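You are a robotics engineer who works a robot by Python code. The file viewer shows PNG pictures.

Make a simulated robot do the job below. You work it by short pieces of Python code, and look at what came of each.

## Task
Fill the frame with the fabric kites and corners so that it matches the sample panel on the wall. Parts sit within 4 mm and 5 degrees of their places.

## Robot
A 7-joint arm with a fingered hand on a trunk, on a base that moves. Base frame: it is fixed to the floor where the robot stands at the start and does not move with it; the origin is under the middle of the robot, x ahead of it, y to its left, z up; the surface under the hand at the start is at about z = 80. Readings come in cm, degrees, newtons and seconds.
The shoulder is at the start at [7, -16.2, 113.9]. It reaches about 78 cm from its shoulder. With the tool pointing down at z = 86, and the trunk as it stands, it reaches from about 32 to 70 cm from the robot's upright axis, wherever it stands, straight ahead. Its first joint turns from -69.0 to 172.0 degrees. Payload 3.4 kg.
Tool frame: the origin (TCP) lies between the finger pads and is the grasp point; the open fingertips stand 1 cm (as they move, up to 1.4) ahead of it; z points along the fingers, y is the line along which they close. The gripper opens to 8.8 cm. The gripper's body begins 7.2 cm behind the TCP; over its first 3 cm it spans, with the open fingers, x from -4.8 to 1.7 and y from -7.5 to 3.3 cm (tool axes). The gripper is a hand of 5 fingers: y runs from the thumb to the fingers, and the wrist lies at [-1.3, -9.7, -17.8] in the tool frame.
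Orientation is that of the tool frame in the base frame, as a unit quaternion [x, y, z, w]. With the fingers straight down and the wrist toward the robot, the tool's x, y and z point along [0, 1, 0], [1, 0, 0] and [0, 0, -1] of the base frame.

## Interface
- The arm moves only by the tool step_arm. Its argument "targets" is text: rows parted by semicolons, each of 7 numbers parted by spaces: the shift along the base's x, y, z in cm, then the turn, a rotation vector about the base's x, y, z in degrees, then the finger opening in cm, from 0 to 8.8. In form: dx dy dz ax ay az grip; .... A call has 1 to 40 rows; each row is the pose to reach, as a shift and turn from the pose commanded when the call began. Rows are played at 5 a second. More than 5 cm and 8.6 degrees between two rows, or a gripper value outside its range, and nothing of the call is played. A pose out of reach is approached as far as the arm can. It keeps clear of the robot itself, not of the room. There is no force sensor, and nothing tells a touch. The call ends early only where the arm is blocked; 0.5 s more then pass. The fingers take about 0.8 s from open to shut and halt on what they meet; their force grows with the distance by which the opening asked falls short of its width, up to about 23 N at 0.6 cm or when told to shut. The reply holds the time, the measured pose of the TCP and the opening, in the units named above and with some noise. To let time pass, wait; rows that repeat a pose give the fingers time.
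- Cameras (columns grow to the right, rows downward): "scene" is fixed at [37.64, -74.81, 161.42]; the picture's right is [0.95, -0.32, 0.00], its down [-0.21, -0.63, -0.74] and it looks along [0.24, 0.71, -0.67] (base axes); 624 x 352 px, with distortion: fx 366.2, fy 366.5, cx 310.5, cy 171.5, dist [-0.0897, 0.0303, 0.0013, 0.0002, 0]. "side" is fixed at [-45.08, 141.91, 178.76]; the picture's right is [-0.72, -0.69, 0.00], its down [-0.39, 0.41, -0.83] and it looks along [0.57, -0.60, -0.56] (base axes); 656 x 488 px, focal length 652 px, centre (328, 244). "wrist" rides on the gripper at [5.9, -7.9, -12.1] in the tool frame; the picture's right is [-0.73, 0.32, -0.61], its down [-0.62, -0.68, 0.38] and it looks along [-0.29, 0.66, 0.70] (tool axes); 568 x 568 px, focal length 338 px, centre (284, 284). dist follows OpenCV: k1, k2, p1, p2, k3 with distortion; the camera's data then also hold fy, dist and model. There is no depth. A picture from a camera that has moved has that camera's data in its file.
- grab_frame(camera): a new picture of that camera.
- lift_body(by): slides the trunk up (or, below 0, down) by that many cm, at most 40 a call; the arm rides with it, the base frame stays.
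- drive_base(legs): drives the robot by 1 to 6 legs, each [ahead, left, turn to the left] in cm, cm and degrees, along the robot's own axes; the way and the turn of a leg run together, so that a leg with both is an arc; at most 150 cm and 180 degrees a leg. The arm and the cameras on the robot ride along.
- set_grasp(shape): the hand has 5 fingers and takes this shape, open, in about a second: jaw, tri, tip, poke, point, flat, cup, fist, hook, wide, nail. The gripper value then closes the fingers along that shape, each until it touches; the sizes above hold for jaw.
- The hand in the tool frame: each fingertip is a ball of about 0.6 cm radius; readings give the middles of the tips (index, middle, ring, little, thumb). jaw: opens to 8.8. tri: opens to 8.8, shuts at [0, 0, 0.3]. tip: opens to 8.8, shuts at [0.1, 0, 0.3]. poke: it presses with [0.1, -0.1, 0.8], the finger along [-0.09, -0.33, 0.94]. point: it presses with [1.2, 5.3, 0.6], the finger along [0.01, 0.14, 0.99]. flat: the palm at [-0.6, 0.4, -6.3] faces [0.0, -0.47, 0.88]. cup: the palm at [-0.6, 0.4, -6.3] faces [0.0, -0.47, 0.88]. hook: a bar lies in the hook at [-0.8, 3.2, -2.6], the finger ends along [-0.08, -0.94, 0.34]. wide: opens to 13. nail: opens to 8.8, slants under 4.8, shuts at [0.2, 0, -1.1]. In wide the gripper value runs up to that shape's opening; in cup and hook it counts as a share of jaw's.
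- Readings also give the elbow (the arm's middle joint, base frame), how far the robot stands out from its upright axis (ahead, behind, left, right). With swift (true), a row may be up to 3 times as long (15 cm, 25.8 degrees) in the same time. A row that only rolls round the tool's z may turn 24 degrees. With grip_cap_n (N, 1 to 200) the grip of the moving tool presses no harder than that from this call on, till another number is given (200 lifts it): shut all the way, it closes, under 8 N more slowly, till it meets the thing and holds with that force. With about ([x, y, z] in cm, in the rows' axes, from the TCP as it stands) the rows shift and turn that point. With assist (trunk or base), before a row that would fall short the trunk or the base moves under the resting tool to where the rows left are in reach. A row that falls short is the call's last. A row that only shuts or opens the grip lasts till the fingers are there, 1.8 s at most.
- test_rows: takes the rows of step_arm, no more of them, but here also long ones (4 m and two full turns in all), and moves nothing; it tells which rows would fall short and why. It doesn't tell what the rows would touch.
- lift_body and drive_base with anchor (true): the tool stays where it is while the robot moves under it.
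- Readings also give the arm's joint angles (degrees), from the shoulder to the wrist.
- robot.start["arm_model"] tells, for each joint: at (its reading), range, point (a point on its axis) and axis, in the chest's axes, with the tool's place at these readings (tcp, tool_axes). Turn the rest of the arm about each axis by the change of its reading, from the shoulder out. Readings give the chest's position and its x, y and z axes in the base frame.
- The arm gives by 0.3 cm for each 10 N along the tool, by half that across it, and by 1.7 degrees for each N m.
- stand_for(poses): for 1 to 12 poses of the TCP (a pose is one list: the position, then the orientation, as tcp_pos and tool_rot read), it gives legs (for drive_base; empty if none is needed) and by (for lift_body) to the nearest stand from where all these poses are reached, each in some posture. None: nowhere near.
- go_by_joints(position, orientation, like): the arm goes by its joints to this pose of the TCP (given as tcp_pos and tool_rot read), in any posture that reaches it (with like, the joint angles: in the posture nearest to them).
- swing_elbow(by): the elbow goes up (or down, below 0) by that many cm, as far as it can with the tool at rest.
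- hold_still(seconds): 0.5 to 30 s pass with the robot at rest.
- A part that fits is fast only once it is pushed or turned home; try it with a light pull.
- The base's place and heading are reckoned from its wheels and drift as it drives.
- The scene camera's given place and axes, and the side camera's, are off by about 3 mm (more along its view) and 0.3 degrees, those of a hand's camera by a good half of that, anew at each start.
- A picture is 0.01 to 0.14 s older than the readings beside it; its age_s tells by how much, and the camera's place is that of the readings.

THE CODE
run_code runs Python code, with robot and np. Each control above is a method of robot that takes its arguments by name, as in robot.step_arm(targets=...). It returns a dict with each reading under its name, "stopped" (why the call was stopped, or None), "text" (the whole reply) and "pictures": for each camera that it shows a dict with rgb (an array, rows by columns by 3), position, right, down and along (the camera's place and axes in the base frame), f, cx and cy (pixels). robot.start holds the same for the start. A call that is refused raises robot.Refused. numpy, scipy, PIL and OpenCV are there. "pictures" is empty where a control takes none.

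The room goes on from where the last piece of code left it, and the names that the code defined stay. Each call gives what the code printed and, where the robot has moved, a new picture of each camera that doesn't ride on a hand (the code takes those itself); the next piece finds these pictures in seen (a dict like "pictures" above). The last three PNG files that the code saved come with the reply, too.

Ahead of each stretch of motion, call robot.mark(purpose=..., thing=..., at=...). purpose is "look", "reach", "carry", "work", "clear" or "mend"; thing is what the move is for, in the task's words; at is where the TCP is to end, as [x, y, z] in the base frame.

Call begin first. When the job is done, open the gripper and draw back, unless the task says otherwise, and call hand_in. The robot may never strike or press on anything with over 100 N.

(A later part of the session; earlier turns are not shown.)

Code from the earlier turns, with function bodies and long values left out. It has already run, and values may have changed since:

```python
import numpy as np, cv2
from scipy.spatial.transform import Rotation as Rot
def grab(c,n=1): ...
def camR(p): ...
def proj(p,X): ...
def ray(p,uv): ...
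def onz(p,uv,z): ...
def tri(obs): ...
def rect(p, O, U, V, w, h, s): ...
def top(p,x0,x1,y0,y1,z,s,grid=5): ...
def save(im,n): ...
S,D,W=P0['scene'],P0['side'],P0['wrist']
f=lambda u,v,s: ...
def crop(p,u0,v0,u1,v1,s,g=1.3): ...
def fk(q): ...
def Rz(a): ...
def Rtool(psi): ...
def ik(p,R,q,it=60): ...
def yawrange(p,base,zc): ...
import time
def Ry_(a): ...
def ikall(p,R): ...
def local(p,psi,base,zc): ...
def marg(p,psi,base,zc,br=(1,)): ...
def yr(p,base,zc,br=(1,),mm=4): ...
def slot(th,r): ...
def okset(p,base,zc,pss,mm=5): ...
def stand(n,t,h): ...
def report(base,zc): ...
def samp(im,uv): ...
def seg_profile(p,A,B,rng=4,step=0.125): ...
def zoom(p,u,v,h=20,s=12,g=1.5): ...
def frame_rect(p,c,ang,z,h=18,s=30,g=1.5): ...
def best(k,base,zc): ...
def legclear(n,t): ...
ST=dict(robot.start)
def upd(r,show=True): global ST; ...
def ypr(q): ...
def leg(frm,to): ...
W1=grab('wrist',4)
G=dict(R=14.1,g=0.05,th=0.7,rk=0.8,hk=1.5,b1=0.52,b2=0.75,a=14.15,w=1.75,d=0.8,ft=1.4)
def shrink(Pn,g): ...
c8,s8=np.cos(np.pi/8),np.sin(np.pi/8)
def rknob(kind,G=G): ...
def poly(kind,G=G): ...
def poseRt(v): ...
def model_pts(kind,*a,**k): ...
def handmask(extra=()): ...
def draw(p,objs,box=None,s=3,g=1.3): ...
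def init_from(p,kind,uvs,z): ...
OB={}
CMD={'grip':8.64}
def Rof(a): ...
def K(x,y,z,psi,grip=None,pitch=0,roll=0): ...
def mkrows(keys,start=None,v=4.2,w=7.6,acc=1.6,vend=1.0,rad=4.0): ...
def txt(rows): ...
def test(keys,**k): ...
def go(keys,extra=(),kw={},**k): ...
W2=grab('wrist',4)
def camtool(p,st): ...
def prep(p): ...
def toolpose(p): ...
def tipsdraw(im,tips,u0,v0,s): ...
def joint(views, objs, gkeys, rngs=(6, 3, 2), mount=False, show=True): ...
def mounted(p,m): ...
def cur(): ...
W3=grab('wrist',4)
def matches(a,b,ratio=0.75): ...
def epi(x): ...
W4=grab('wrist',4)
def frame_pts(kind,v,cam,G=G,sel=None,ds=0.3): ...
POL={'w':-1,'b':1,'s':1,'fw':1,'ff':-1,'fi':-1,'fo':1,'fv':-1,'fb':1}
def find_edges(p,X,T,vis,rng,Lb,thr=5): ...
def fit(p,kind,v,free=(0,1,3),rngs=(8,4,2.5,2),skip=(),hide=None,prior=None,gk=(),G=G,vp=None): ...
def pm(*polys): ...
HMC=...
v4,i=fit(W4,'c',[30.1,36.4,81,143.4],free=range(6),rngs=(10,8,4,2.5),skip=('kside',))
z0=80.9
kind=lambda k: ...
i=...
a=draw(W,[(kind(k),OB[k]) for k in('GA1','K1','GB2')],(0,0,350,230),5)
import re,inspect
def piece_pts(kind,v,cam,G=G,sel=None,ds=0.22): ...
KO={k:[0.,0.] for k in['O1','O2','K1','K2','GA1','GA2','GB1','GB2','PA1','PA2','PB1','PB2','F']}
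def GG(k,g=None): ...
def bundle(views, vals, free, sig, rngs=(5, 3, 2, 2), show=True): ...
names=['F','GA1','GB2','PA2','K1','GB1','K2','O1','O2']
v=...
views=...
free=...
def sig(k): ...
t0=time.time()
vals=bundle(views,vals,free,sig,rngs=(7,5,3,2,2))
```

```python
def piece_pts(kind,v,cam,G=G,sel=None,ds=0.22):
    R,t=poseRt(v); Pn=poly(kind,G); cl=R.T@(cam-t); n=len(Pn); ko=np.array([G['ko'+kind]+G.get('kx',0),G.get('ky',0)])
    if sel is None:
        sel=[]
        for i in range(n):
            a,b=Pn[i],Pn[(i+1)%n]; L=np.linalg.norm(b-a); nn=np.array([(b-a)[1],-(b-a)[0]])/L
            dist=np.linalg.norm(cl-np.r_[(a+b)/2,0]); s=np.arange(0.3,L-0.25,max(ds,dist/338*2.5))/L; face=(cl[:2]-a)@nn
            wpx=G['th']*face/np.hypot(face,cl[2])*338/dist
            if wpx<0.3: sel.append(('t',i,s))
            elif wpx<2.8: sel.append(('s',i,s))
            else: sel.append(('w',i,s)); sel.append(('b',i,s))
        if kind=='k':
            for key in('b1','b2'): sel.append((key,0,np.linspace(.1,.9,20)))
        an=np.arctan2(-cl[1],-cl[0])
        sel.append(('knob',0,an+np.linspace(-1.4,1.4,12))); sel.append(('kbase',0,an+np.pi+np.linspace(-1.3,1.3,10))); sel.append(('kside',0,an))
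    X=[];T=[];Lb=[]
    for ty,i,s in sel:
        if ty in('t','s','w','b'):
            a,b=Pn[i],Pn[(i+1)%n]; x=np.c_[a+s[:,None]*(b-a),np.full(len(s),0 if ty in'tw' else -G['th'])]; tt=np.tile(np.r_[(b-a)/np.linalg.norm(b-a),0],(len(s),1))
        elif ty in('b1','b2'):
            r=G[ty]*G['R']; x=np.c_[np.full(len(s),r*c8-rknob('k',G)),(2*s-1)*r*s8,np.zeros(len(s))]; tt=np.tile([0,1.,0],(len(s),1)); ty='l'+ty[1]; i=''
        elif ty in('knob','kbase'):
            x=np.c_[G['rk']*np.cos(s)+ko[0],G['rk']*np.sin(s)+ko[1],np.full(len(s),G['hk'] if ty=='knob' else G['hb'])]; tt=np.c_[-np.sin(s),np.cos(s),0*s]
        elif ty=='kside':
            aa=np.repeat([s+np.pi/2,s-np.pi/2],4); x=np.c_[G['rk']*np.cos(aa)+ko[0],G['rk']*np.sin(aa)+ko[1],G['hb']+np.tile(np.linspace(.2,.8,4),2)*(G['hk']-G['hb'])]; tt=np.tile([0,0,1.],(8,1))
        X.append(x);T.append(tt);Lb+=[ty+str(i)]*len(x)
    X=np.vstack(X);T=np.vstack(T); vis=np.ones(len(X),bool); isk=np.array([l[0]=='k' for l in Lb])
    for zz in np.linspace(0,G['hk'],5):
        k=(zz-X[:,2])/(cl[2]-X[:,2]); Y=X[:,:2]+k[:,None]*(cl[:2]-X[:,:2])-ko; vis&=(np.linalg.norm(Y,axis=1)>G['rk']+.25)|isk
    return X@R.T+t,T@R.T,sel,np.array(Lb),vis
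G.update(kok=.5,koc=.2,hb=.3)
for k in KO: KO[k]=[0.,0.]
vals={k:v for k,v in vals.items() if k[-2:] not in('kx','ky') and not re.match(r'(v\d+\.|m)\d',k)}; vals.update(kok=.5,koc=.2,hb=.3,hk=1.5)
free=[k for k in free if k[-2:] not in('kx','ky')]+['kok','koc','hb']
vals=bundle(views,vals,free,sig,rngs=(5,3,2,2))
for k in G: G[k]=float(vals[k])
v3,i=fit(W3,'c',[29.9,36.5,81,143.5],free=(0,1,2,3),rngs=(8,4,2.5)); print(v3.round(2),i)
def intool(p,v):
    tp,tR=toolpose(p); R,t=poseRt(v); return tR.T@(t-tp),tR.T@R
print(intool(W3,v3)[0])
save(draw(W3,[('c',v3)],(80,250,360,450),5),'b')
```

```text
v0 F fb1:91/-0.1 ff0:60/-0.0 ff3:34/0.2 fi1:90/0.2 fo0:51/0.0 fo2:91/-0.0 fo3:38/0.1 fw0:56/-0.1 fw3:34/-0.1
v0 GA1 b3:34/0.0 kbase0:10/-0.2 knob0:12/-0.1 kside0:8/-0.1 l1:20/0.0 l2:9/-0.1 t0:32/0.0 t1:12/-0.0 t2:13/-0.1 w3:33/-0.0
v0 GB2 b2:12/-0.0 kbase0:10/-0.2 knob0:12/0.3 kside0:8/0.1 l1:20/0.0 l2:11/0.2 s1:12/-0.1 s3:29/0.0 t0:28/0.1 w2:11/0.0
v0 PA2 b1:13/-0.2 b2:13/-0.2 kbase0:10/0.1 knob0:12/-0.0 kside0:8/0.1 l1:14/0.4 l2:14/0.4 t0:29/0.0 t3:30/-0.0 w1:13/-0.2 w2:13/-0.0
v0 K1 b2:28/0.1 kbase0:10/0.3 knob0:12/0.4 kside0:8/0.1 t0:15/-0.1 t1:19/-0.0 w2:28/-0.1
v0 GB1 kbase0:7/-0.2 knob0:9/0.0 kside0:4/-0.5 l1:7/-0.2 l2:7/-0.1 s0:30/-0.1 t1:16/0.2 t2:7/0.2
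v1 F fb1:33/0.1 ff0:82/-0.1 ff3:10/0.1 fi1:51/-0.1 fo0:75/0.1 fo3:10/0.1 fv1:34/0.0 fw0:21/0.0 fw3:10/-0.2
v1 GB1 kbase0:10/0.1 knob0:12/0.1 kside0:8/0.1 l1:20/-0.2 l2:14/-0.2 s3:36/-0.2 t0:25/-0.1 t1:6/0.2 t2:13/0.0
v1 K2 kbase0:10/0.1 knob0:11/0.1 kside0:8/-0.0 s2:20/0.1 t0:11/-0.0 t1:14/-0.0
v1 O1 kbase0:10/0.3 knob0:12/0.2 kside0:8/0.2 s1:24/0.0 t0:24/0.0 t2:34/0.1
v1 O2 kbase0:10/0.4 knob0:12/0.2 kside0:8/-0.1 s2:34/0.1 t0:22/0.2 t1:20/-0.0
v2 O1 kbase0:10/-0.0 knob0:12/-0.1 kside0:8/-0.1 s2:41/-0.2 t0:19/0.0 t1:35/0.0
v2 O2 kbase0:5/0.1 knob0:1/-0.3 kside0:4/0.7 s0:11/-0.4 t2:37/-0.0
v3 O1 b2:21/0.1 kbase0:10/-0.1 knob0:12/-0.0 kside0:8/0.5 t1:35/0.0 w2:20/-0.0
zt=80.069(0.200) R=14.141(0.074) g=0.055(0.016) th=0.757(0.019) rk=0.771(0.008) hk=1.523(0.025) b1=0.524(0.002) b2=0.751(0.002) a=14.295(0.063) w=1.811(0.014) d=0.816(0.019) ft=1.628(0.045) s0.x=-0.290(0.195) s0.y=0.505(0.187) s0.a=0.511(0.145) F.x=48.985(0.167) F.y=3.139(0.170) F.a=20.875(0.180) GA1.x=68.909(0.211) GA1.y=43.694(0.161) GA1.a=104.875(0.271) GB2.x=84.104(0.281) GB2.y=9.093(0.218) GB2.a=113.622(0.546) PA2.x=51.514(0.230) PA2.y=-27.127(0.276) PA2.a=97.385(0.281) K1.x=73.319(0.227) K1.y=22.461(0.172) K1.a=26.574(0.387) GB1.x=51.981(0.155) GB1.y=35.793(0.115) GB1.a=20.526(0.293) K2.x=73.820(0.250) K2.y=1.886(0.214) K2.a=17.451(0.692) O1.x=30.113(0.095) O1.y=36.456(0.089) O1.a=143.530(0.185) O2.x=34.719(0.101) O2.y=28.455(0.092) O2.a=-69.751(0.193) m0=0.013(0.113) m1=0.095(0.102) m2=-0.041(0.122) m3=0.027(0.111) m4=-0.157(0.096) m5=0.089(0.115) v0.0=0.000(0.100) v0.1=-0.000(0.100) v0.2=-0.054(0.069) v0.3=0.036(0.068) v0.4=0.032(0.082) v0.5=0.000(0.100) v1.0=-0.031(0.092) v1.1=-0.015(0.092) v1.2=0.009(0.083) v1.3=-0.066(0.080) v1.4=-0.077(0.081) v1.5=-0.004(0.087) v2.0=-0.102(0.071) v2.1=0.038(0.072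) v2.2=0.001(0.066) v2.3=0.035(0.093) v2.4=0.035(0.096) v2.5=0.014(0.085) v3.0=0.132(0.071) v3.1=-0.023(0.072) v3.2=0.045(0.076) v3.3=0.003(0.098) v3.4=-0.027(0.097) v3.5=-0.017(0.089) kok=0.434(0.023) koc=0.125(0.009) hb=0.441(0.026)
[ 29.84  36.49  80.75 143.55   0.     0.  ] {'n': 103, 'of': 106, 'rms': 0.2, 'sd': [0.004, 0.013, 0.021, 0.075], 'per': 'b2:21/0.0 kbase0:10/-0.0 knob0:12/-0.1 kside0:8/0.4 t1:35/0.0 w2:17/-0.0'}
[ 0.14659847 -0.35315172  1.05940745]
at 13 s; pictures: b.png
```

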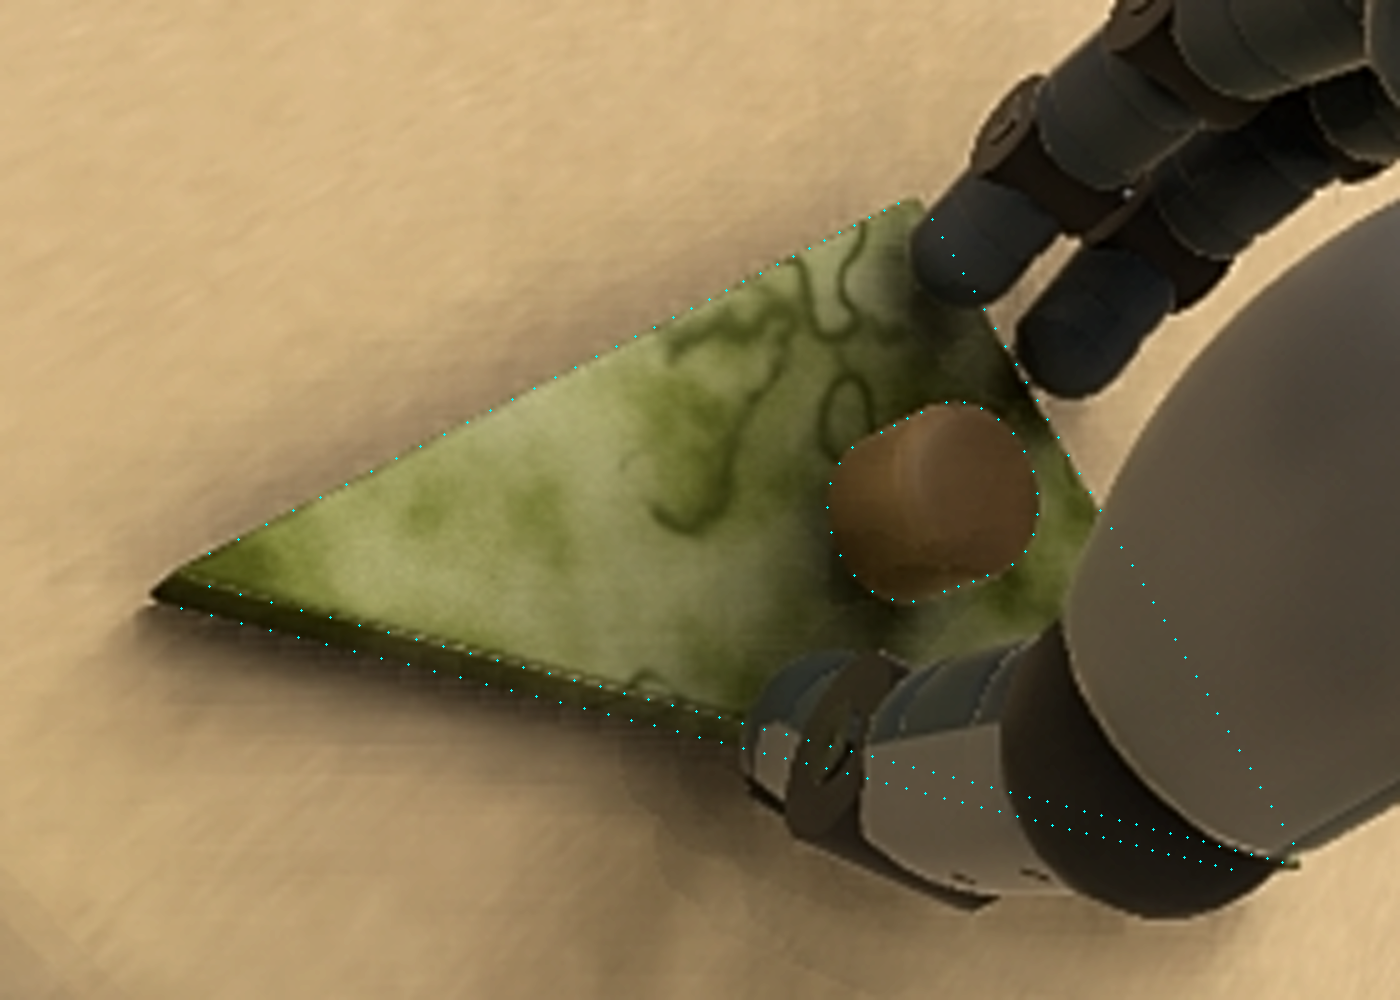

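```python
TS=24.
def pgrid(kind):
    Pn=poly(kind); lo=Pn.min(0)-.3; hi=Pn.max(0)+.3
    xs=np.arange(lo[0],hi[0],1/TS); ys=np.arange(lo[1],hi[1],1/TS); xx,yy=np.meshgrid(xs,ys)
    m=np.zeros(xx.shape,np.uint8); cv2.fillPoly(m,[((shrink(Pn,.16)-lo)*TS).round().astype(np.int32)],1)
    return np.stack([xx,yy,0*xx],-1),m>0
def prect(p,kind,v):
    X,m=pgrid(kind); R,t=poseRt(np.array(v,float)); uv=proj(p,X@R.T+t); cl=R.T@(p['position']-t); m=m.copy()
    m&=(uv[...,0]>2)&(uv[...,0]<565)&(uv[...,1]>2)&(uv[...,1]<565)
    if 'mask' in p: ii=np.clip(uv.round(),0,567).astype(int); m&=~p['mask'][ii[...,1],ii[...,0]]
    for zz in np.linspace(0,G['hk'],6):
        Y=X[...,:2]+zz/cl[2]*(cl[:2]-X[...,:2])-[G['ko'+kind],0]; m&=np.linalg.norm(Y,axis=-1)>G['rk']+.2
    im=samp(p['rgb'].astype(np.float32),uv); L=np.log(np.maximum(im.mean(-1),0)+12); mf=m.astype(np.float32)
    bl=lambda a,s:cv2.GaussianBlur(a*mf,(0,0),s)/(cv2.GaussianBlur(mf,(0,0),s)+1e-6)
    return (bl(L,1.3)-bl(L,7))*mf,m,X
def texmatch(tm,p,kind,v,sr=6,h=12):
    A,ma,X=tm; B,mb,_=prect(p,kind,v); m=(ma&mb).astype(np.float32); out=[]
    gy,gx=np.gradient(A); pad=sr+h; Bp=np.pad(B,pad); Ap=np.pad(A,pad); mp=np.pad(cv2.erode(m,np.ones((5,5))),pad); gxp=np.pad(gx,pad); gyp=np.pad(gy,pad)
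    for i in range(6,A.shape[0],14):
        for j in range(6,A.shape[1],14):
            sl=np.s_[i+pad-h:i+pad+h+1,j+pad-h:j+pad+h+1]; mm=mp[sl]
            if mm.mean()<.55: continue
            cc=cv2.matchTemplate(Bp[i:i+2*pad+1,j:j+2*pad+1].astype(np.float32),Ap[sl].astype(np.float32),cv2.TM_CCOEFF_NORMED,mask=mm.astype(np.float32)); cc=np.nan_to_num(cc,posinf=0,neginf=0)
            a,b=np.unravel_index(cc.argmax(),cc.shape)
            if cc[a,b]<.75 or min(a,b)==0 or max(a,b)==2*sr: continue
            c=cc[a-1:a+2,b-1:b+2]; g_=np.array([c[1,2]-c[1,0],c[2,1]-c[0,1]])/2; xy=(c[2,2]+c[0,0]-c[0,2]-c[2,0])/4
            Hh=-np.array([[c[1,2]+c[1,0]-2*c[1,1],xy],[xy,c[2,1]+c[0,1]-2*c[1,1]]]); ev,E=np.linalg.eigh(Hh)
            if ev[0]<=0.003: continue
            d=np.array([b-sr,a-sr])+np.clip(np.linalg.solve(Hh,g_),-1,1); Wt=(E*np.minimum(np.sqrt(ev/max(1-cc[a,b],.04)),1.3)).T
            out.append((X[i,j],X[i,j]+np.r_[d/TS,0],Wt))
    if not out: return None
    R,t=poseRt(v); return np.array([o[0] for o in out]),proj(p,np.array([o[1] for o in out])@R.T+t),np.array([o[2] for o in out])
def fit2(p,kind,v,tm,free=range(6),rngs=(8,5,3,2,2),skip=(),prior=None,hide=None,vp=None):
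    v=np.array(v,float); free=list(free); v0=v.copy() if vp is None else np.array(vp,float); pw=(np.array([0,0,0,0,.1,.1]) if prior is None else np.array(prior,float))[free]
    for rng in rngs:
        X,T,sel,Lb,vis=model_pts(kind,v,p['position'],G); vis=vis&~np.array([any(l.startswith(s) for s in skip) for l in Lb])
        if hide is not None: vis&=~hide(X)
        ok,e,n,w=find_edges(p,X,T,vis,rng,Lb); tx=texmatch(tm,p,kind,v,sr=int(rng*1.3)+2) if tm is not None else None
        if tx is not None: rr=ray(p,tx[1])
        def res(x):
            vv=v.copy(); vv[free]=x; r=((proj(p,model_pts(kind,vv,p['position'],G,sel)[0][ok])-e[ok])*n[ok]).sum(1)*w[ok]
            if tx is None: return r
            R,t=poseRt(vv); cl=R.T@(p['position']-t); d=rr@R; Y=cl+d*(-cl[2]/d[:,2])[:,None]
            return np.r_[r,np.einsum('nij,nj->ni',tx[2],(Y-tx[0])[:,:2]*TS).ravel()*1.3]
        x=v[free]
        for it in range(8):
            r=res(x); J=np.array([(res(x+1e-3*np.eye(len(x))[k])-r)/1e-3 for k in range(len(x))]).T
            ww=1/(1+(r/(max(0.4,rng/4)))**2); Hh=J.T@(J*ww[:,None])+np.diag(pw**2+1e-6); x=x-np.linalg.solve(Hh,J.T@(ww*r)+pw**2*(x-v0[free]))
        v[free]=x
    r=res(x); ne=ok.sum(); rt=r[ne:]; r=r[:ne]/w[ok]; inl=np.abs(r)<1
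    return v,dict(n=int(inl.sum()),of=int(ne),tex=(len(rt)//2,round(float(np.median(np.abs(rt))),2) if len(rt) else 0),sd=(np.sqrt(np.diag(np.linalg.inv(Hh)))*0.5).round(3).tolist(),per=' '.join('%s:%d/%.1f'%(l,(inl&(Lb[ok]==l)).sum(),np.median(r[Lb[ok]==l])) for l in np.unique(Lb[ok])))
v2,i=fit(W2,'c',[30.1,36.5,80.8,143.5],free=(0,1,2,3),rngs=(6,4,2.5)); print(v2.round(2),i)
TM={'O1':prect(W2,'c',v2)}
print(*fit2(W3,'c',v3,TM['O1']))
v4,i=fit2(W4,'c',[30.1,36.2,81.05,143.5,0,0],TM['O1'],rngs=(10,8,5,3,2,2)); print(v4.round(2),i,intool(W4,v4)[0])
save(draw(W4,[('c',v4)],(80,250,360,450),5),'a')
```

```text
[ 30.1   36.38  80.82 143.57   0.     0.  ] {'n': 120, 'of': 127, 'rms': 0.22, 'sd': [0.005, 0.021, 0.035, 0.1], 'per': 'kbase0:10/0.1 knob0:12/-0.1 kside0:8/-0.0 s2:36/0.0 t0:19/0.1 t1:35/0.0'}
[ 29.85015858  36.49072438  80.75503325 143.50679055  -0.00531241   0.06470468] {'n': 106, 'of': 106, 'tex': (30, 0.13), 'sd': [0.003, 0.013, 0.019, 0.068, 0.213, 0.289], 'per': 'b2:21/0.0 kbase0:10/-0.2 knob0:12/0.1 kside0:8/0.5 t1:35/-0.0 w2:20/-0.1'}
[ 30.18  35.99  80.94 142.47  -0.14   0.8 ] {'n': 94, 'of': 95, 'tex': (27, 0.14), 'sd': [0.003, 0.012, 0.023, 0.069, 0.29, 0.272], 'per': 'b2:17/0.1 kbase0:4/-0.3 t0:1/-0.6 t1:35/-0.0 w2:37/-0.1'} [ 0.32428451 -0.70134793  1.09488448]
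at 13 s; pictures: a.png
```

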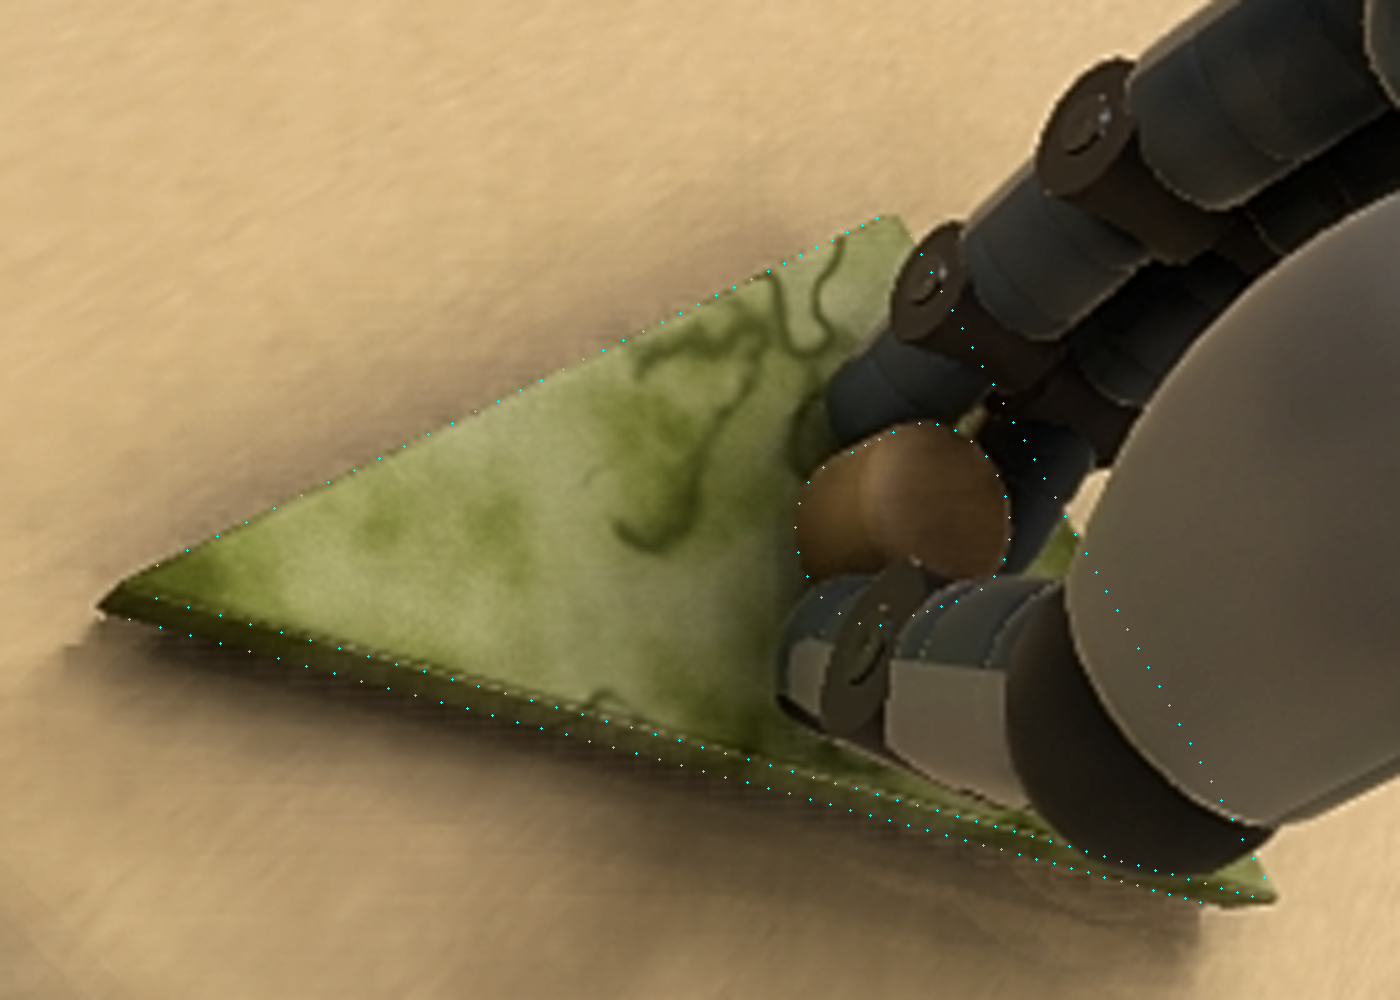

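```python
FR=np.array([48.98,3.14,81.70,20.87,0,0])
def slotpose(F,th,kd,out):
    an=F[3]-90+th; r=rknob(kd)+out; R,t=poseRt(np.array(F,float))
    return np.r_[t+R@(Rz(th-90)@[r,0,0]),an,0,0]
def wrap(a): return (a+180)%360-180
def toolfor(vt,pt,dpsi,near):
    # tool pose (upright) that puts the held piece at vt; pt: piece in tool frame; dpsi: piece heading - tool heading
    psi=near+wrap(vt[3]-dpsi-near); return np.r_[vt[:3]-Rtool(psi)@pt,psi]
def held(p,v):
    tp,tR=toolpose(p); return intool(p,v)[0],wrap(v[3]-ypr(Rot.from_matrix(tR).as_quat())[0])
HP=held(W4,v4); tg=slotpose(FR,135,'c',-0.3); tt=toolfor(tg,*HP,50); print(HP,tt)
c=cur(); robot.mark(purpose='carry',thing='olive corner',at=tt[:3].round(1).tolist())
r=go([K(c[0],c[1],87.5,c[3]),K(tt[0],tt[1],87,tt[3]),K(tt[0],tt[1],tt[2]+1.8,tt[3])])
Wh=grab('wrist',4); Wh['mask']=HMC
def predict(p,HP):
    tp,tR=toolpose(p); return np.r_[tp+tR@HP[0],ypr(Rot.from_matrix(tR).as_quat())[0]+HP[1],0,0]
save(draw(Wh,[('c',predict(Wh,HP)),('f',FR)],None,2),'a')
```

```text
(array([ 0.32428451, -0.70134793,  1.09488448]), np.float64(17.210401297758096)) [56.14334012 17.8660413  82.79488448 48.6595987 ]
stopped None t 16.4 tcp [56.26, 17.86, 84.66] yaw/tilt [48.67, 0.11, -0.04] grip 0.49 q [74.2, 50.3, -104.4, 102.2, 35.9, -45.9, 68.0] base [4.5, -1.07, 38.1] chest 120.17
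at 16 s; pictures: scene, side, a.png
```

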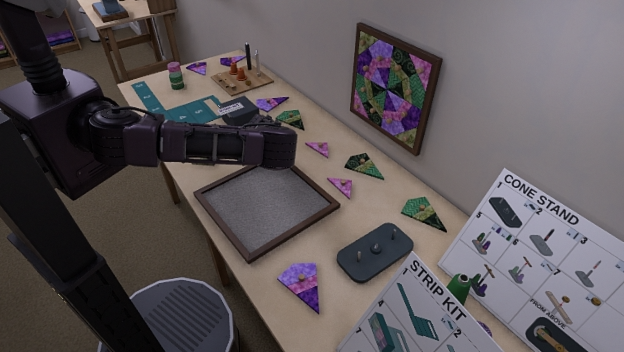

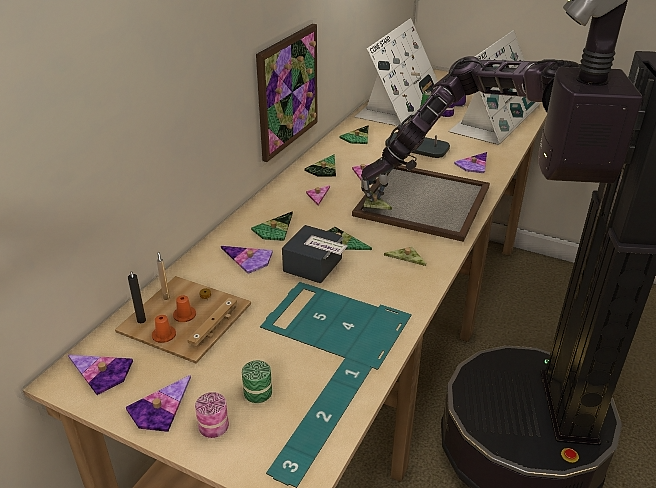

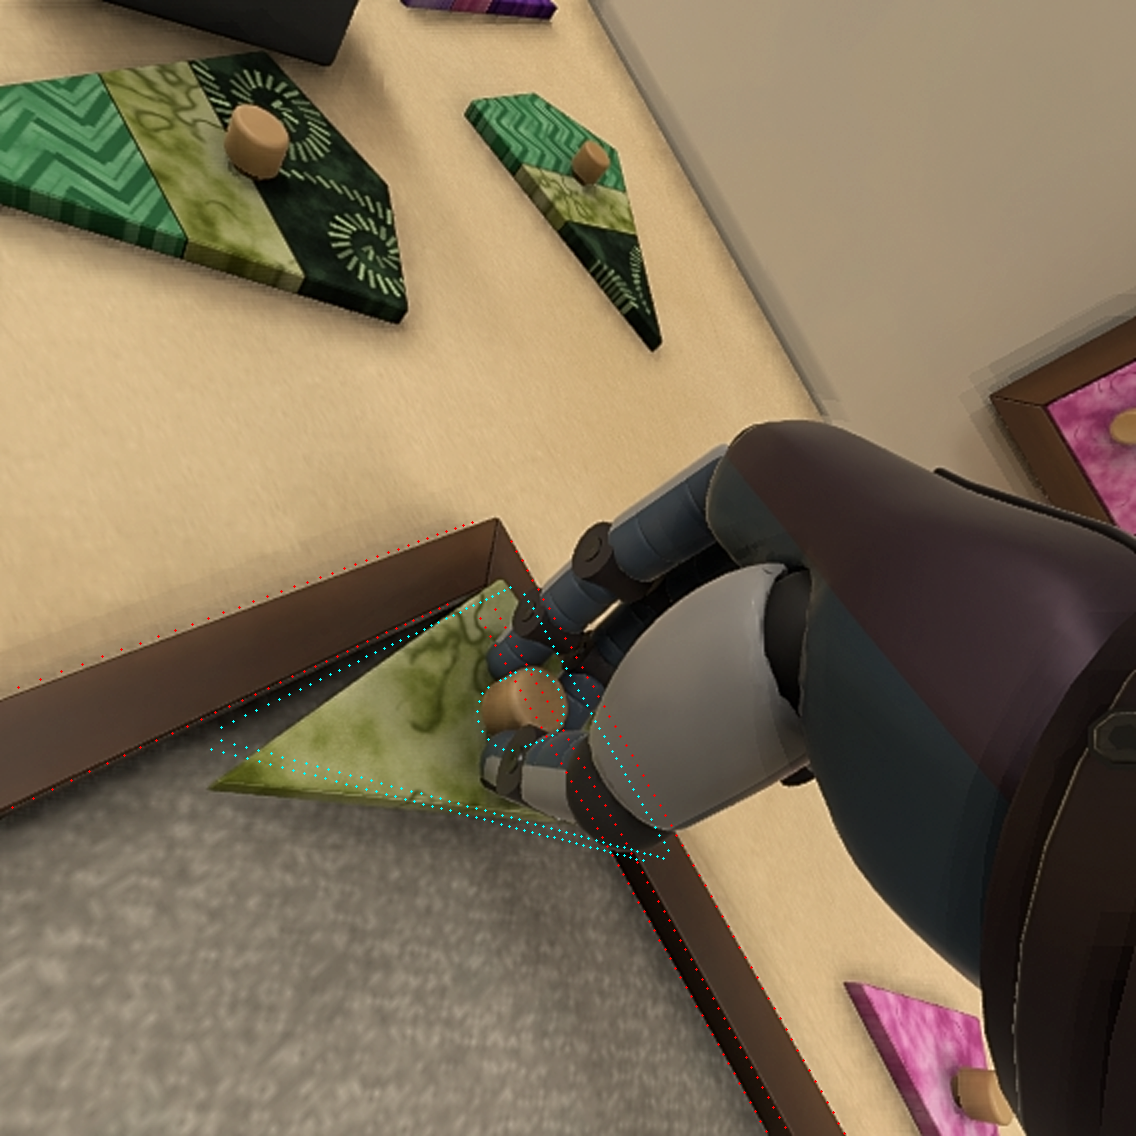

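```python
def occl(p,objs,m=0.12):
    cam=p['position']
    def h(X):
        out=np.zeros(len(X),bool)
        for kd,v in objs:
            R,t=poseRt(np.array(v,float)); cl=R.T@(cam-t); Y=(X-t)@R; Pn=shrink(poly(kd),-m)
            E=np.roll(Pn,-1,0)-Pn
            for zz in np.linspace(-G['th'],0,5):
                k=(zz-Y[:,2])/(cl[2]-Y[:,2]); Q=Y[:,:2]+k[:,None]*(cl[:2]-Y[:,:2]); d=Q[:,None]-Pn
                out|=((E[:,0]*d[...,1]-E[:,1]*d[...,0])>0).all(1)&(k>0.012)
            for zz in np.linspace(.2,G['hk'],5):
                k=(zz-Y[:,2])/(cl[2]-Y[:,2]); Q=Y[:,:2]+k[:,None]*(cl[:2]-Y[:,:2]); out|=(np.linalg.norm(Q-[G['ko'+kd],0],axis=1)<G['rk']+.2)&(k>0)
        return out
    return h
print(ST['fingertips'])
vh=predict(Wh,HP); vh[3]+=9
vh,i=fit2(Wh,'c',vh,TM['O1'],rngs=(10,8,5,3,2,2),skip=('b','s')); print(vh.round(2),i,held(Wh,vh))
Fh,i=fit(Wh,'f',FR,free=range(6),prior=[0,0,0.5,0,3,3],hide=occl(Wh,[('c',vh)],.2),rngs=(8,5,3,2)); print(Fh.round(2),i)
save(draw(Wh,[('c',vh),('f',Fh)],(80,240,380,470),5),'a')
```

```text
[[0.97, 0.38, 0.34], [-0.81, -0.02, 0.33], [-2.11, -0.42, -5.52], [-3.11, -0.48, -5.92], [-0.12, -1.66, 0.22]]
[55.6  17.39 83.58 73.9   1.21  1.98] {'n': 31, 'of': 31, 'tex': (29, 0.09), 'sd': [0.019, 0.008, 0.033, 0.087, 0.344, 0.383], 'per': 'kbase0:3/-0.2 t0:2/0.1 w2:26/-0.1'} (array([ 0.23468315, -0.61092203,  1.13138616]), np.float64(25.360674386344726))
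[49.59  3.48 80.89 20.78 -0.15  0.  ] {'n': 134, 'of': 164, 'rms': 0.15, 'sd': [0.04, 0.025, 0.063, 0.058, 0.14, 0.089], 'per': 'ff0:0/1.3 ff1:36/-0.2 fo0:33/-0.1 fo1:36/0.1 fw0:29/-0.0'}
at 16 s; pictures: a.png
```

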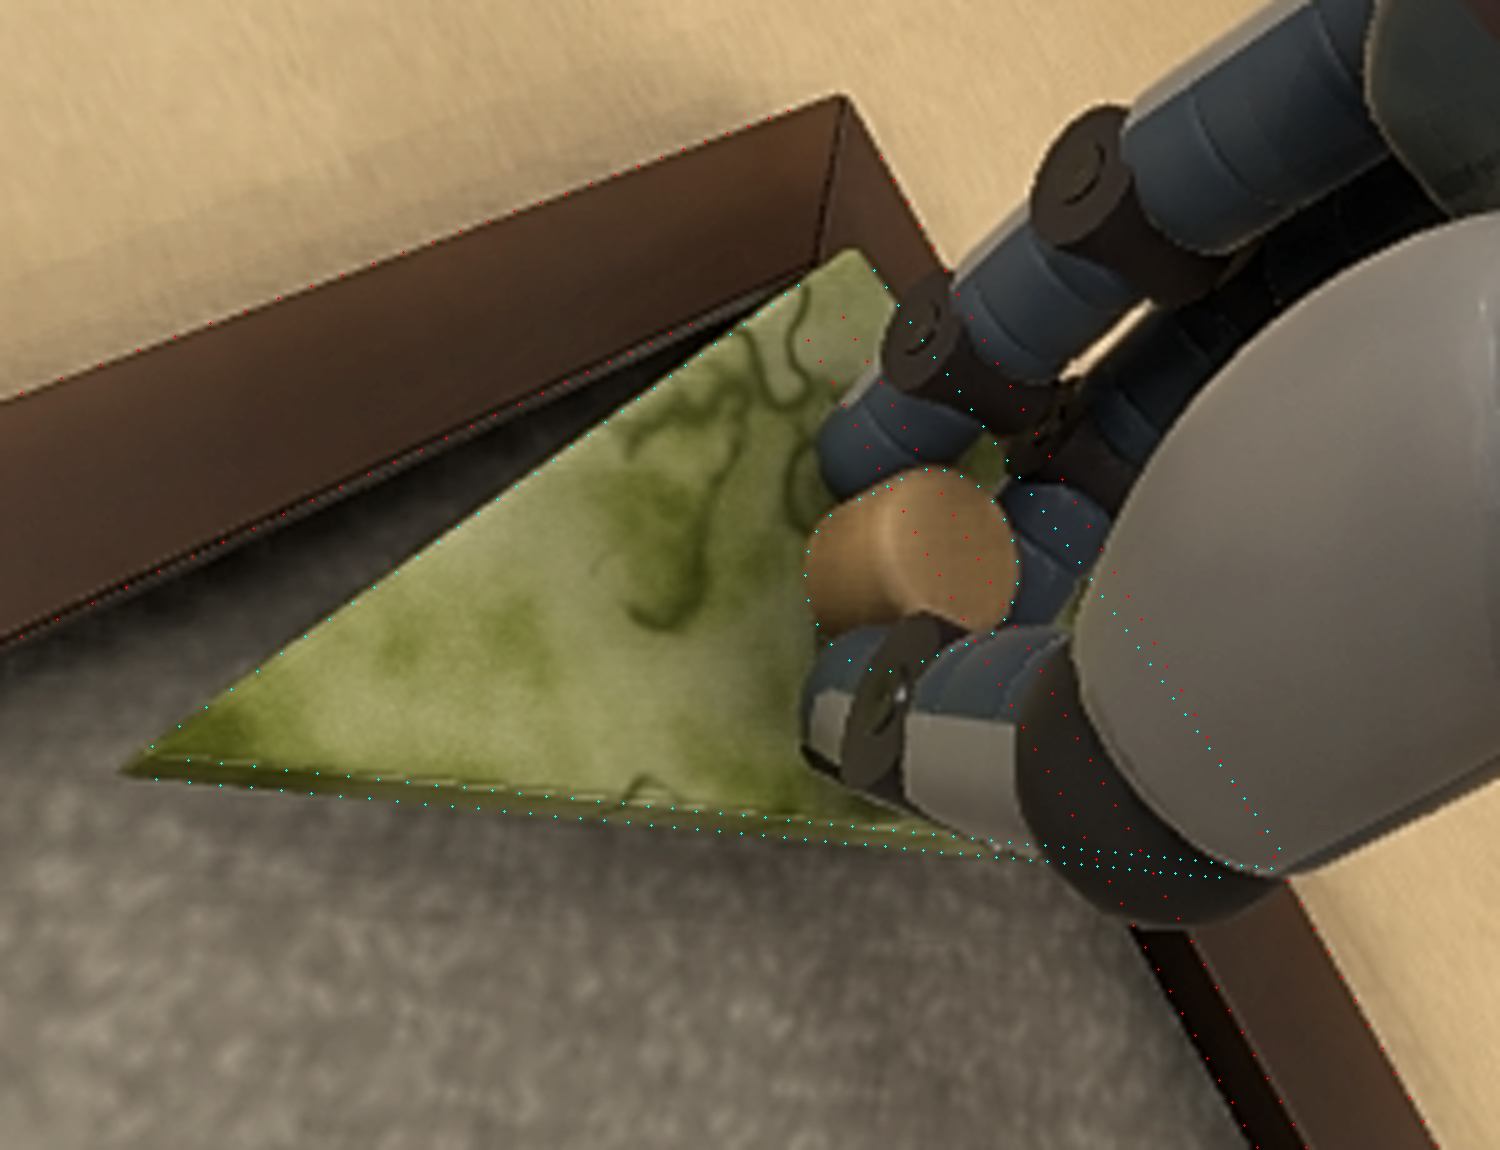

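```python
def addview(nm,p,st,ks,heldo=()):
    global views
    others=lambda k:[(kind(n),getpose(n)) for n in ks if n!=k and n!='F' and (k=='F' or vals.get(n+'.in',0)==0)]
    oc={k:occl(p,list(heldo)+([] if k!='F' else others(k)),.2) for k in ks}
    p['hide']=lambda k,X,Lb:oc[k](X)
    views=[v for v in views if v[0]!=nm]+[(nm,p,st,ks)]
def getpose(k,vs=None):
    vs=vs or vals; z=vs['zt']+(vs['ft'] if k=='F' else vs['th']+(vs['ft']-vs['d'])*vs.get(k+'.in',0))
    return np.array([vs[k+'.x'],vs[k+'.y'],z,vs[k+'.a'],0,0])
def camof(nm,p,st,vs=None):
    vs=vs or vals
    q=mounted(p,np.array([vs.get('m%d'%j,0) for j in range(6)]))
    d=np.array([vs.get('%s.%d'%(nm,j),0) for j in range(6)]); R=camR(q)@cv2.Rodrigues(np.radians(d[3:]))[0].T; pos=q['position']+d[:3]
    M=Rz(vs.get(st+'.a',0)); pos=M@(pos-[40,10,0])+[40+vs.get(st+'.x',0),10+vs.get(st+'.y',0),0]; R=R@M.T
    q['position']=pos; q['right'],q['down'],q['along']=R; return q
GK=['zt','R','g','th','rk','hk','b1','b2','a','w','d','ft','kok','koc','hb']
def rebundle(rngs=(5,3,2,2),show=True):
    global vals
    ks=sorted({k for v in views for k in v[3]}); sts=sorted({v[2] for v in views}-{'s1'})
    fr=GK+[s+e for s in sts for e in('.x','.y','.a')]+[k+e for k in ks for e in('.x','.y','.a')]+['m%d'%j for j in range(6)]+['%s.%d'%(v[0],j) for v in views for j in range(6)]
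    vals=bundle(views,vals,fr,sig,rngs=rngs,show=show)
    for k in G: G[k]=float(vals[k])
# priors of camera corrections are about zero, of R about 14.14
src_fix=True
_b=bundle
def bundle(views,vals,free,sig,rngs=(5,3,2,2),show=True,only=None):
    vals=dict(vals); v0={k:(0 if re.match(r'(v\d+\.|m)\d$',k) else v) for k,v in vals.items()}; v0['R']=14.14; ix={k:i for i,k in enumerate(free)}
    def obj(vs,k): return getpose(k,vs),{n:vs.get(n,G[n]) for n in G}
    for rng in rngs:
        obs=[]
        for nm,p,st,ks in views:
            prep(p); q=camof(nm,p,st,vals)
            for k in ks:
                v,g=obj(vals,k); X,T,sel,Lb,vis=model_pts(kind(k),v,q['position'],g)
                if 'hide' in p: vis=vis&~p['hide'](k,X,Lb)
                ok,e,n,w=find_edges(q,X,T,vis,rng,Lb)
                if ok.sum()>3: obs.append((nm,p,st,k,sel,ok,e,n,w,Lb))
        def rs(vs,o):
            nm,p,st,k,sel,ok,e,n,w,Lb=o; q=camof(nm,p,st,vs); v,g=obj(vs,k)
            return ((proj(q,model_pts(kind(k),v,q['position'],g,sel)[0][ok])-e[ok])*n[ok]).sum(1)*w[ok]
        Js=[]
        for o in obs:
            r=rs(vals,o); J=np.zeros((len(r),len(free)))
            for k in free:
                if '.' in k and k.split('.')[0] not in(o[0],o[2],o[3]): continue
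                vs=dict(vals); vs[k]=vs.get(k,0)+1e-3; J[:,ix[k]]=(rs(vs,o)-r)/1e-3
            Js.append(J)
        J=np.vstack(Js); pw=np.array([1/sig(k) for k in free])*0.8
        for it in range(5):
            r=np.concatenate([rs(vals,o) for o in obs]); ww=1/(1+(r/max(.4,rng/5))**2); x=np.array([vals.get(k,0)-v0.get(k,0) for k in free])
            Hh=J.T@(J*ww[:,None])+np.diag(pw**2); dx=-np.linalg.solve(Hh,J.T@(ww*r)+pw**2*x)
            for k in free: vals[k]=vals.get(k,0)+dx[ix[k]]
    sd=np.sqrt(np.diag(np.linalg.inv(Hh)))*.8; last=views[-1][0]
    if show:
        for o in obs:
            if o[0]!=last: continue
            r=rs(vals,o)/o[8][o[5]]; L=o[9][o[5]]; print(o[0],o[3],' '.join('%s:%d/%.1f'%(l,(L==l).sum(),np.median(r[L==l])) for l in np.unique(L)))
        print(' '.join('%s=%.3f(%.3f)'%(k,vals[k],sd[ix[k]]) for k in free if '.' not in k or k.split('.')[0] in(last,'F',views[-1][2])))
    return vals
addview('v4',Wh,'s1',['F','GB1','GA1','K2'],[('c',vh)])
rebundle(rngs=(8,5,3,2,2))
q=camof('v4',Wh,'s1'); vq,i=fit2(q,'c',vh,TM['O1'],rngs=(8,5,3,2,2)); print(vq.round(2),i); print('target',slotpose(getpose('F'),135,'c',.15).round(2))
save(draw(q,[('c',vq)]+[(kind(k),getpose(k)) for k in['F','GB1','GA1','K2']],None,2),'a')
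```

```text
v4 F ff0:28/0.2 ff1:30/-1.6 fo0:32/0.1 fo1:34/0.1 fw0:28/-0.4
v4 GB1 b0:47/-0.0 kbase0:10/-0.0 knob0:12/-0.3 kside0:8/0.2 l1:20/-0.2 l2:12/-0.0 t1:24/0.0 t2:24/-0.1 t3:42/-0.1 w0:47/-0.1
v4 GA1 b3:51/0.0 kbase0:6/0.3 knob0:12/-0.1 kside0:8/0.0 l1:20/-0.1 l2:12/-0.1 t0:46/0.1 t1:17/0.0 t2:18/0.1 w3:50/-0.0
v4 K2 b2:22/0.0 kbase0:9/0.3 kside0:4/-0.1 t1:30/-0.0 w2:21/-0.1
zt=79.927(0.174) R=14.214(0.061) g=0.053(0.013) th=0.763(0.009) rk=0.776(0.006) hk=1.556(0.017) b1=0.528(0.001) b2=0.753(0.001) a=14.364(0.045) w=1.793(0.012) d=0.852(0.014) ft=1.661(0.037) kok=0.443(0.015) koc=0.122(0.008) hb=0.464(0.016) F.x=49.061(0.110) F.y=2.986(0.110) F.a=20.852(0.149) m0=-0.032(0.107) m1=0.103(0.089) m2=-0.085(0.116) m3=0.041(0.091) m4=-0.174(0.081) m5=0.085(0.104) v4.0=-0.049(0.083) v4.1=0.048(0.080) v4.2=-0.003(0.059) v4.3=-0.006(0.064) v4.4=-0.033(0.065) v4.5=0.004(0.071)
Traceback (most recent call last):
  File "code28", line 63, in <module>
    q=camof('v4',Wh,'s1'); vq,i=fit2(q,'c',vh,TM['O1'],rngs=(8,5,3,2,2)); print(vq.round(2),i); print('target',slotpose(getpose('F'),135,'c',.15).round(2))
                                ~~~~^^^^^^^^^^^^^^^^^^^^^^^^^^^^^^^^^^^^
  File "code25", line 39, in fit2
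    ok,e,n,w=find_edges(p,X,T,vis,rng,Lb); tx=texmatch(tm,p,kind,v,sr=int(rng*1.3)+2) if tm is not None else None
                                              ~~~~~~~~^^^^^^^^^^^^^^^^^^^^^^^^^^^^^^^
  File "code25", line 18, in texmatch
    A,ma,X=tm; B,mb,_=prect(p,kind,v); m=(ma&mb).astype(np.float32); out=[]
                                          ~~^~~
ValueError: operands could not be broadcast together with shapes (290,152) (291,153)
at 16 s; pictures: none, as the robot has not moved
```

```python
def pgrid(kind):
    Pn=poly(kind); lo,hi=(np.array([-9.7,-5.7]),np.array([6.2,5.7])) if kind=='k' else (np.array([-2.2,-6.1]),np.array([4.2,6.1]))
    xs=np.arange(lo[0],hi[0],1/TS); ys=np.arange(lo[1],hi[1],1/TS); xx,yy=np.meshgrid(xs,ys)
    m=np.zeros(xx.shape,np.uint8); cv2.fillPoly(m,[((shrink(Pn,.16)-lo)*TS).round().astype(np.int32)],1)
    return np.stack([xx,yy,0*xx],-1),m>0
q2=camof('v2',W2,'s1'); TM['O1']=prect(q2,'c',getpose('O1'))
q=camof('v4',Wh,'s1'); vq,i=fit2(q,'c',vh,TM['O1'],rngs=(8,5,3,2,2)); print(vq.round(2),i); print('target',slotpose(getpose('F'),135,'c',.15).round(2))
Wh2=grab('wrist',3); Wh2['mask']=HMC; print(fit2(Wh2,'c',vh,TM['O1'],rngs=(5,3,2,2))[0].round(2),fit2(Wh,'c',vh,TM['O1'],rngs=(5,3,2,2))[0].round(2))
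save(draw(q,[('c',vq)]+[(kind(k),getpose(k)) for k in['F','GB1','GA1','K2']],None,2),'a')
```

```text
[55.56 17.31 83.55 73.86  1.43  2.1 ] {'n': 47, 'of': 93, 'tex': (29, 0.08), 'sd': [0.016, 0.007, 0.027, 0.079, 0.285, 0.354], 'per': 'b2:13/-0.1 kbase0:3/-0.5 s1:3/-0.2 t0:2/-0.0 w2:26/-0.1'}
target [55.74 17.88 81.59 65.85  0.    0.  ]
[55.64 17.4  83.52 73.9   1.41  2.24] [55.64 17.4  83.52 73.89  1.4   2.32]
at 16 s; pictures: a.png
```

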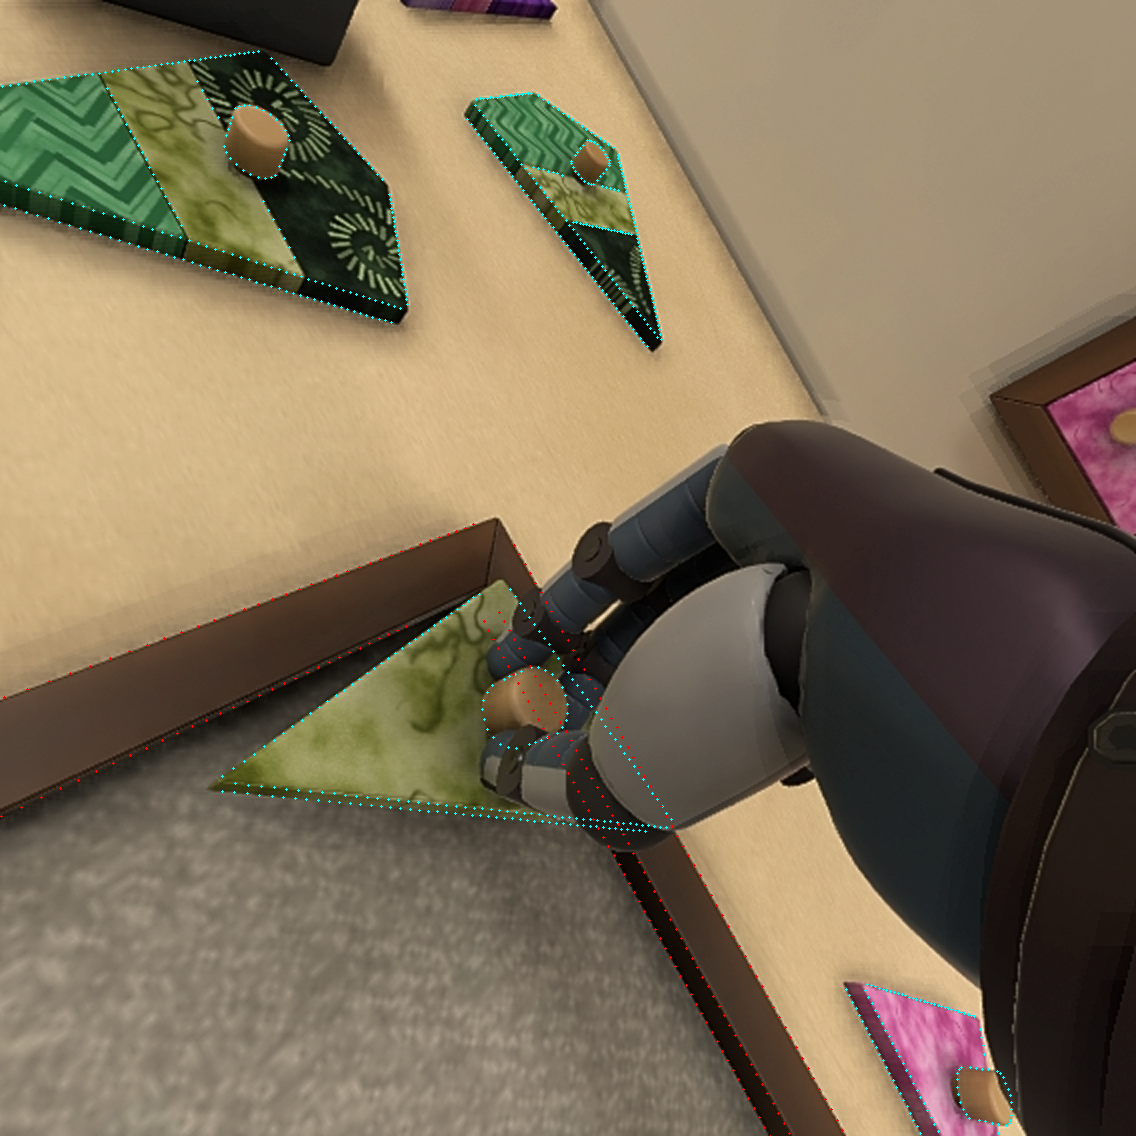

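```python
THUMB=pm([[233,372],[243,364],[262,360],[272,365],[290,362],[300,345],[312,318],[568,300],[568,568],[495,568],[485,490],[440,455],[405,395],[388,396],[345,417],[325,428],[300,426],[282,415],[250,404],[232,394]])
_fe=find_edges
def find_edges(p,X,T,vis,rng,Lb,thr=5):
    if not p.get('inhand'): return _fe(p,X,T,vis,rng,Lb,thr)
    L2=np.array([('t'+l[1:] if l[0] in'sb' else l) for l in Lb]); isk=np.array([l[0]=='k' for l in Lb])
    a=_fe(p,X,T,vis&~isk,rng,L2,thr); b=_fe(dict(p,mask=THUMB),X,T,vis&isk,min(rng,4),L2,thr)
    w=np.where(isk,b[3],a[3]*np.where([l[0] in'sb' for l in Lb],.5,1))
    return a[0]|b[0],np.where(isk[:,None],b[1],a[1]),a[2],w
def fitheld(q,k,v,rngs=(8,5,3,2,2),**kw):
    prep(q); return fit2(dict(q,inhand=True),kind(k),v,TM[k],rngs=rngs,**kw)
vq,i=fitheld(q,'O1',vq); print(vq.round(2),i)
def corr(q,vq,vt,tilt=1.0):
    tp,tR=toolpose(q); v2=np.array(vt,float); v2[4:]=vq[4:]*(1-tilt)
    Ra,ta=poseRt(vq); Rb,tb=poseRt(v2); dR=Rb@Ra.T
    return np.r_[tb+dR@(tp-ta)-tp,np.degrees(Rot.from_matrix(dR).as_rotvec())]
def small(ds,grip=0,**kw):
    rows=[np.r_[d,grip] if len(d)==6 else np.array(d) for d in ds]
    r=upd(robot.step_arm(targets=txt(rows),**kw)); CMD['grip']=float(rows[-1][6]); return r
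tg=slotpose(getpose('F'),135,'c',-0.2); tg[2]+=0.1
d=corr(q,vq,tg,0.8); print(d.round(2))
mix=lambda d,a,b:np.r_[d[:2]*a,d[2]*b,d[3:]*a]
r=small([mix(d,.45,.1),mix(d,.9,.3),mix(d,1,.6),mix(d,1,.87),d]); print(r['fingertips'])
W5=grab('wrist',4); W5['mask']=HMC
HP=held(q,vq); v5=fitheld(W5,'O1',predict(W5,HP))[0]
addview('v5',W5,'s1',['F','GB1','GA1','K2'],[('c',v5)]); rebundle(rngs=(8,5,3,2))
q=camof('v5',W5,'s1'); vq,i=fitheld(q,'O1',v5); print(vq.round(2),i,held(q,vq)); print('target',slotpose(getpose('F'),135,'c',.15).round(2))
save(draw(q,[('c',vq),('f',getpose('F'))],(80,240,380,470),5,1.8),'a')
```

```text
[55.56 17.32 83.54 73.95  1.28  2.27] {'n': 113, 'of': 115, 'tex': (29, 0.13), 'sd': [0.012, 0.005, 0.02, 0.072, 0.212, 0.279], 'per': 'b2:32/-0.1 kbase0:5/-0.5 knob0:11/0.2 kside0:2/1.0 s1:35/-0.3 t0:2/-0.0 w2:26/-0.1'}
[ 0.03  0.16 -1.83  0.34 -2.06 -8.07]
stopped None t 17.9 tcp [56.23, 17.97, 82.75] yaw/tilt [40.58, -1.34, -1.27] grip 0.52 q [69.1, 47.5, -101.7, 101.3, 27.5, -53.0, 78.6] base [4.5, -1.07, 38.1] chest 120.17
[[0.73, 0.46, 0.34], [-0.81, -0.02, 0.33], [-2.11, -0.42, -5.52], [-3.11, -0.48, -5.92], [0.0, -1.74, 0.24]]
v5 F ff0:34/0.2 fi1:22/0.2 fo0:40/0.1 fo1:34/-0.1 fw0:34/-0.2
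v5 GB1 b0:38/-0.0 kbase0:10/-0.0 knob0:12/-0.4 kside0:8/0.3 l1:15/-0.1 l2:9/-0.1 t1:24/-0.0 t2:16/-0.1 w0:38/-0.1
v5 GA1 b3:54/-0.0 kbase0:7/0.0 knob0:12/0.2 kside0:8/-0.1 l1:20/-0.1 l2:12/-0.1 t0:48/0.0 t1:16/-0.0 w3:52/-0.1
v5 K2 b2:30/0.0 w2:20/0.1
zt=79.917(0.169) R=14.228(0.059) g=0.054(0.013) th=0.764(0.007) rk=0.777(0.006) hk=1.563(0.014) b1=0.528(0.001) b2=0.753(0.001) a=14.375(0.042) w=1.791(0.010) d=0.866(0.011) ft=1.662(0.035) kok=0.441(0.013) koc=0.123(0.008) hb=0.462(0.013) F.x=49.095(0.096) F.y=2.974(0.095) F.a=20.853(0.141) m0=-0.025(0.105) m1=0.121(0.085) m2=-0.093(0.114) m3=0.035(0.087) m4=-0.165(0.075) m5=0.102(0.099) v5.0=-0.042(0.066) v5.1=-0.028(0.064) v5.2=0.002(0.053) v5.3=-0.033(0.055) v5.4=0.032(0.056) v5.5=0.057(0.061)
[55.56 17.57 81.63 62.96  0.74  0.26] {'n': 119, 'of': 119, 'tex': (28, 0.25), 'sd': [0.012, 0.004, 0.019, 0.069, 0.234, 0.308], 'per': 'b2:36/0.1 kbase0:5/-0.3 knob0:10/0.3 kside0:4/0.9 t0:1/-0.3 t1:35/-0.2 w2:28/-0.1'} (array([ 0.22335624, -0.61756803,  1.16110349]), np.float64(22.423914050317563))
target [55.78 17.89 81.58 65.85  0.    0.  ]
at 18 s; pictures: scene, side, a.png
```

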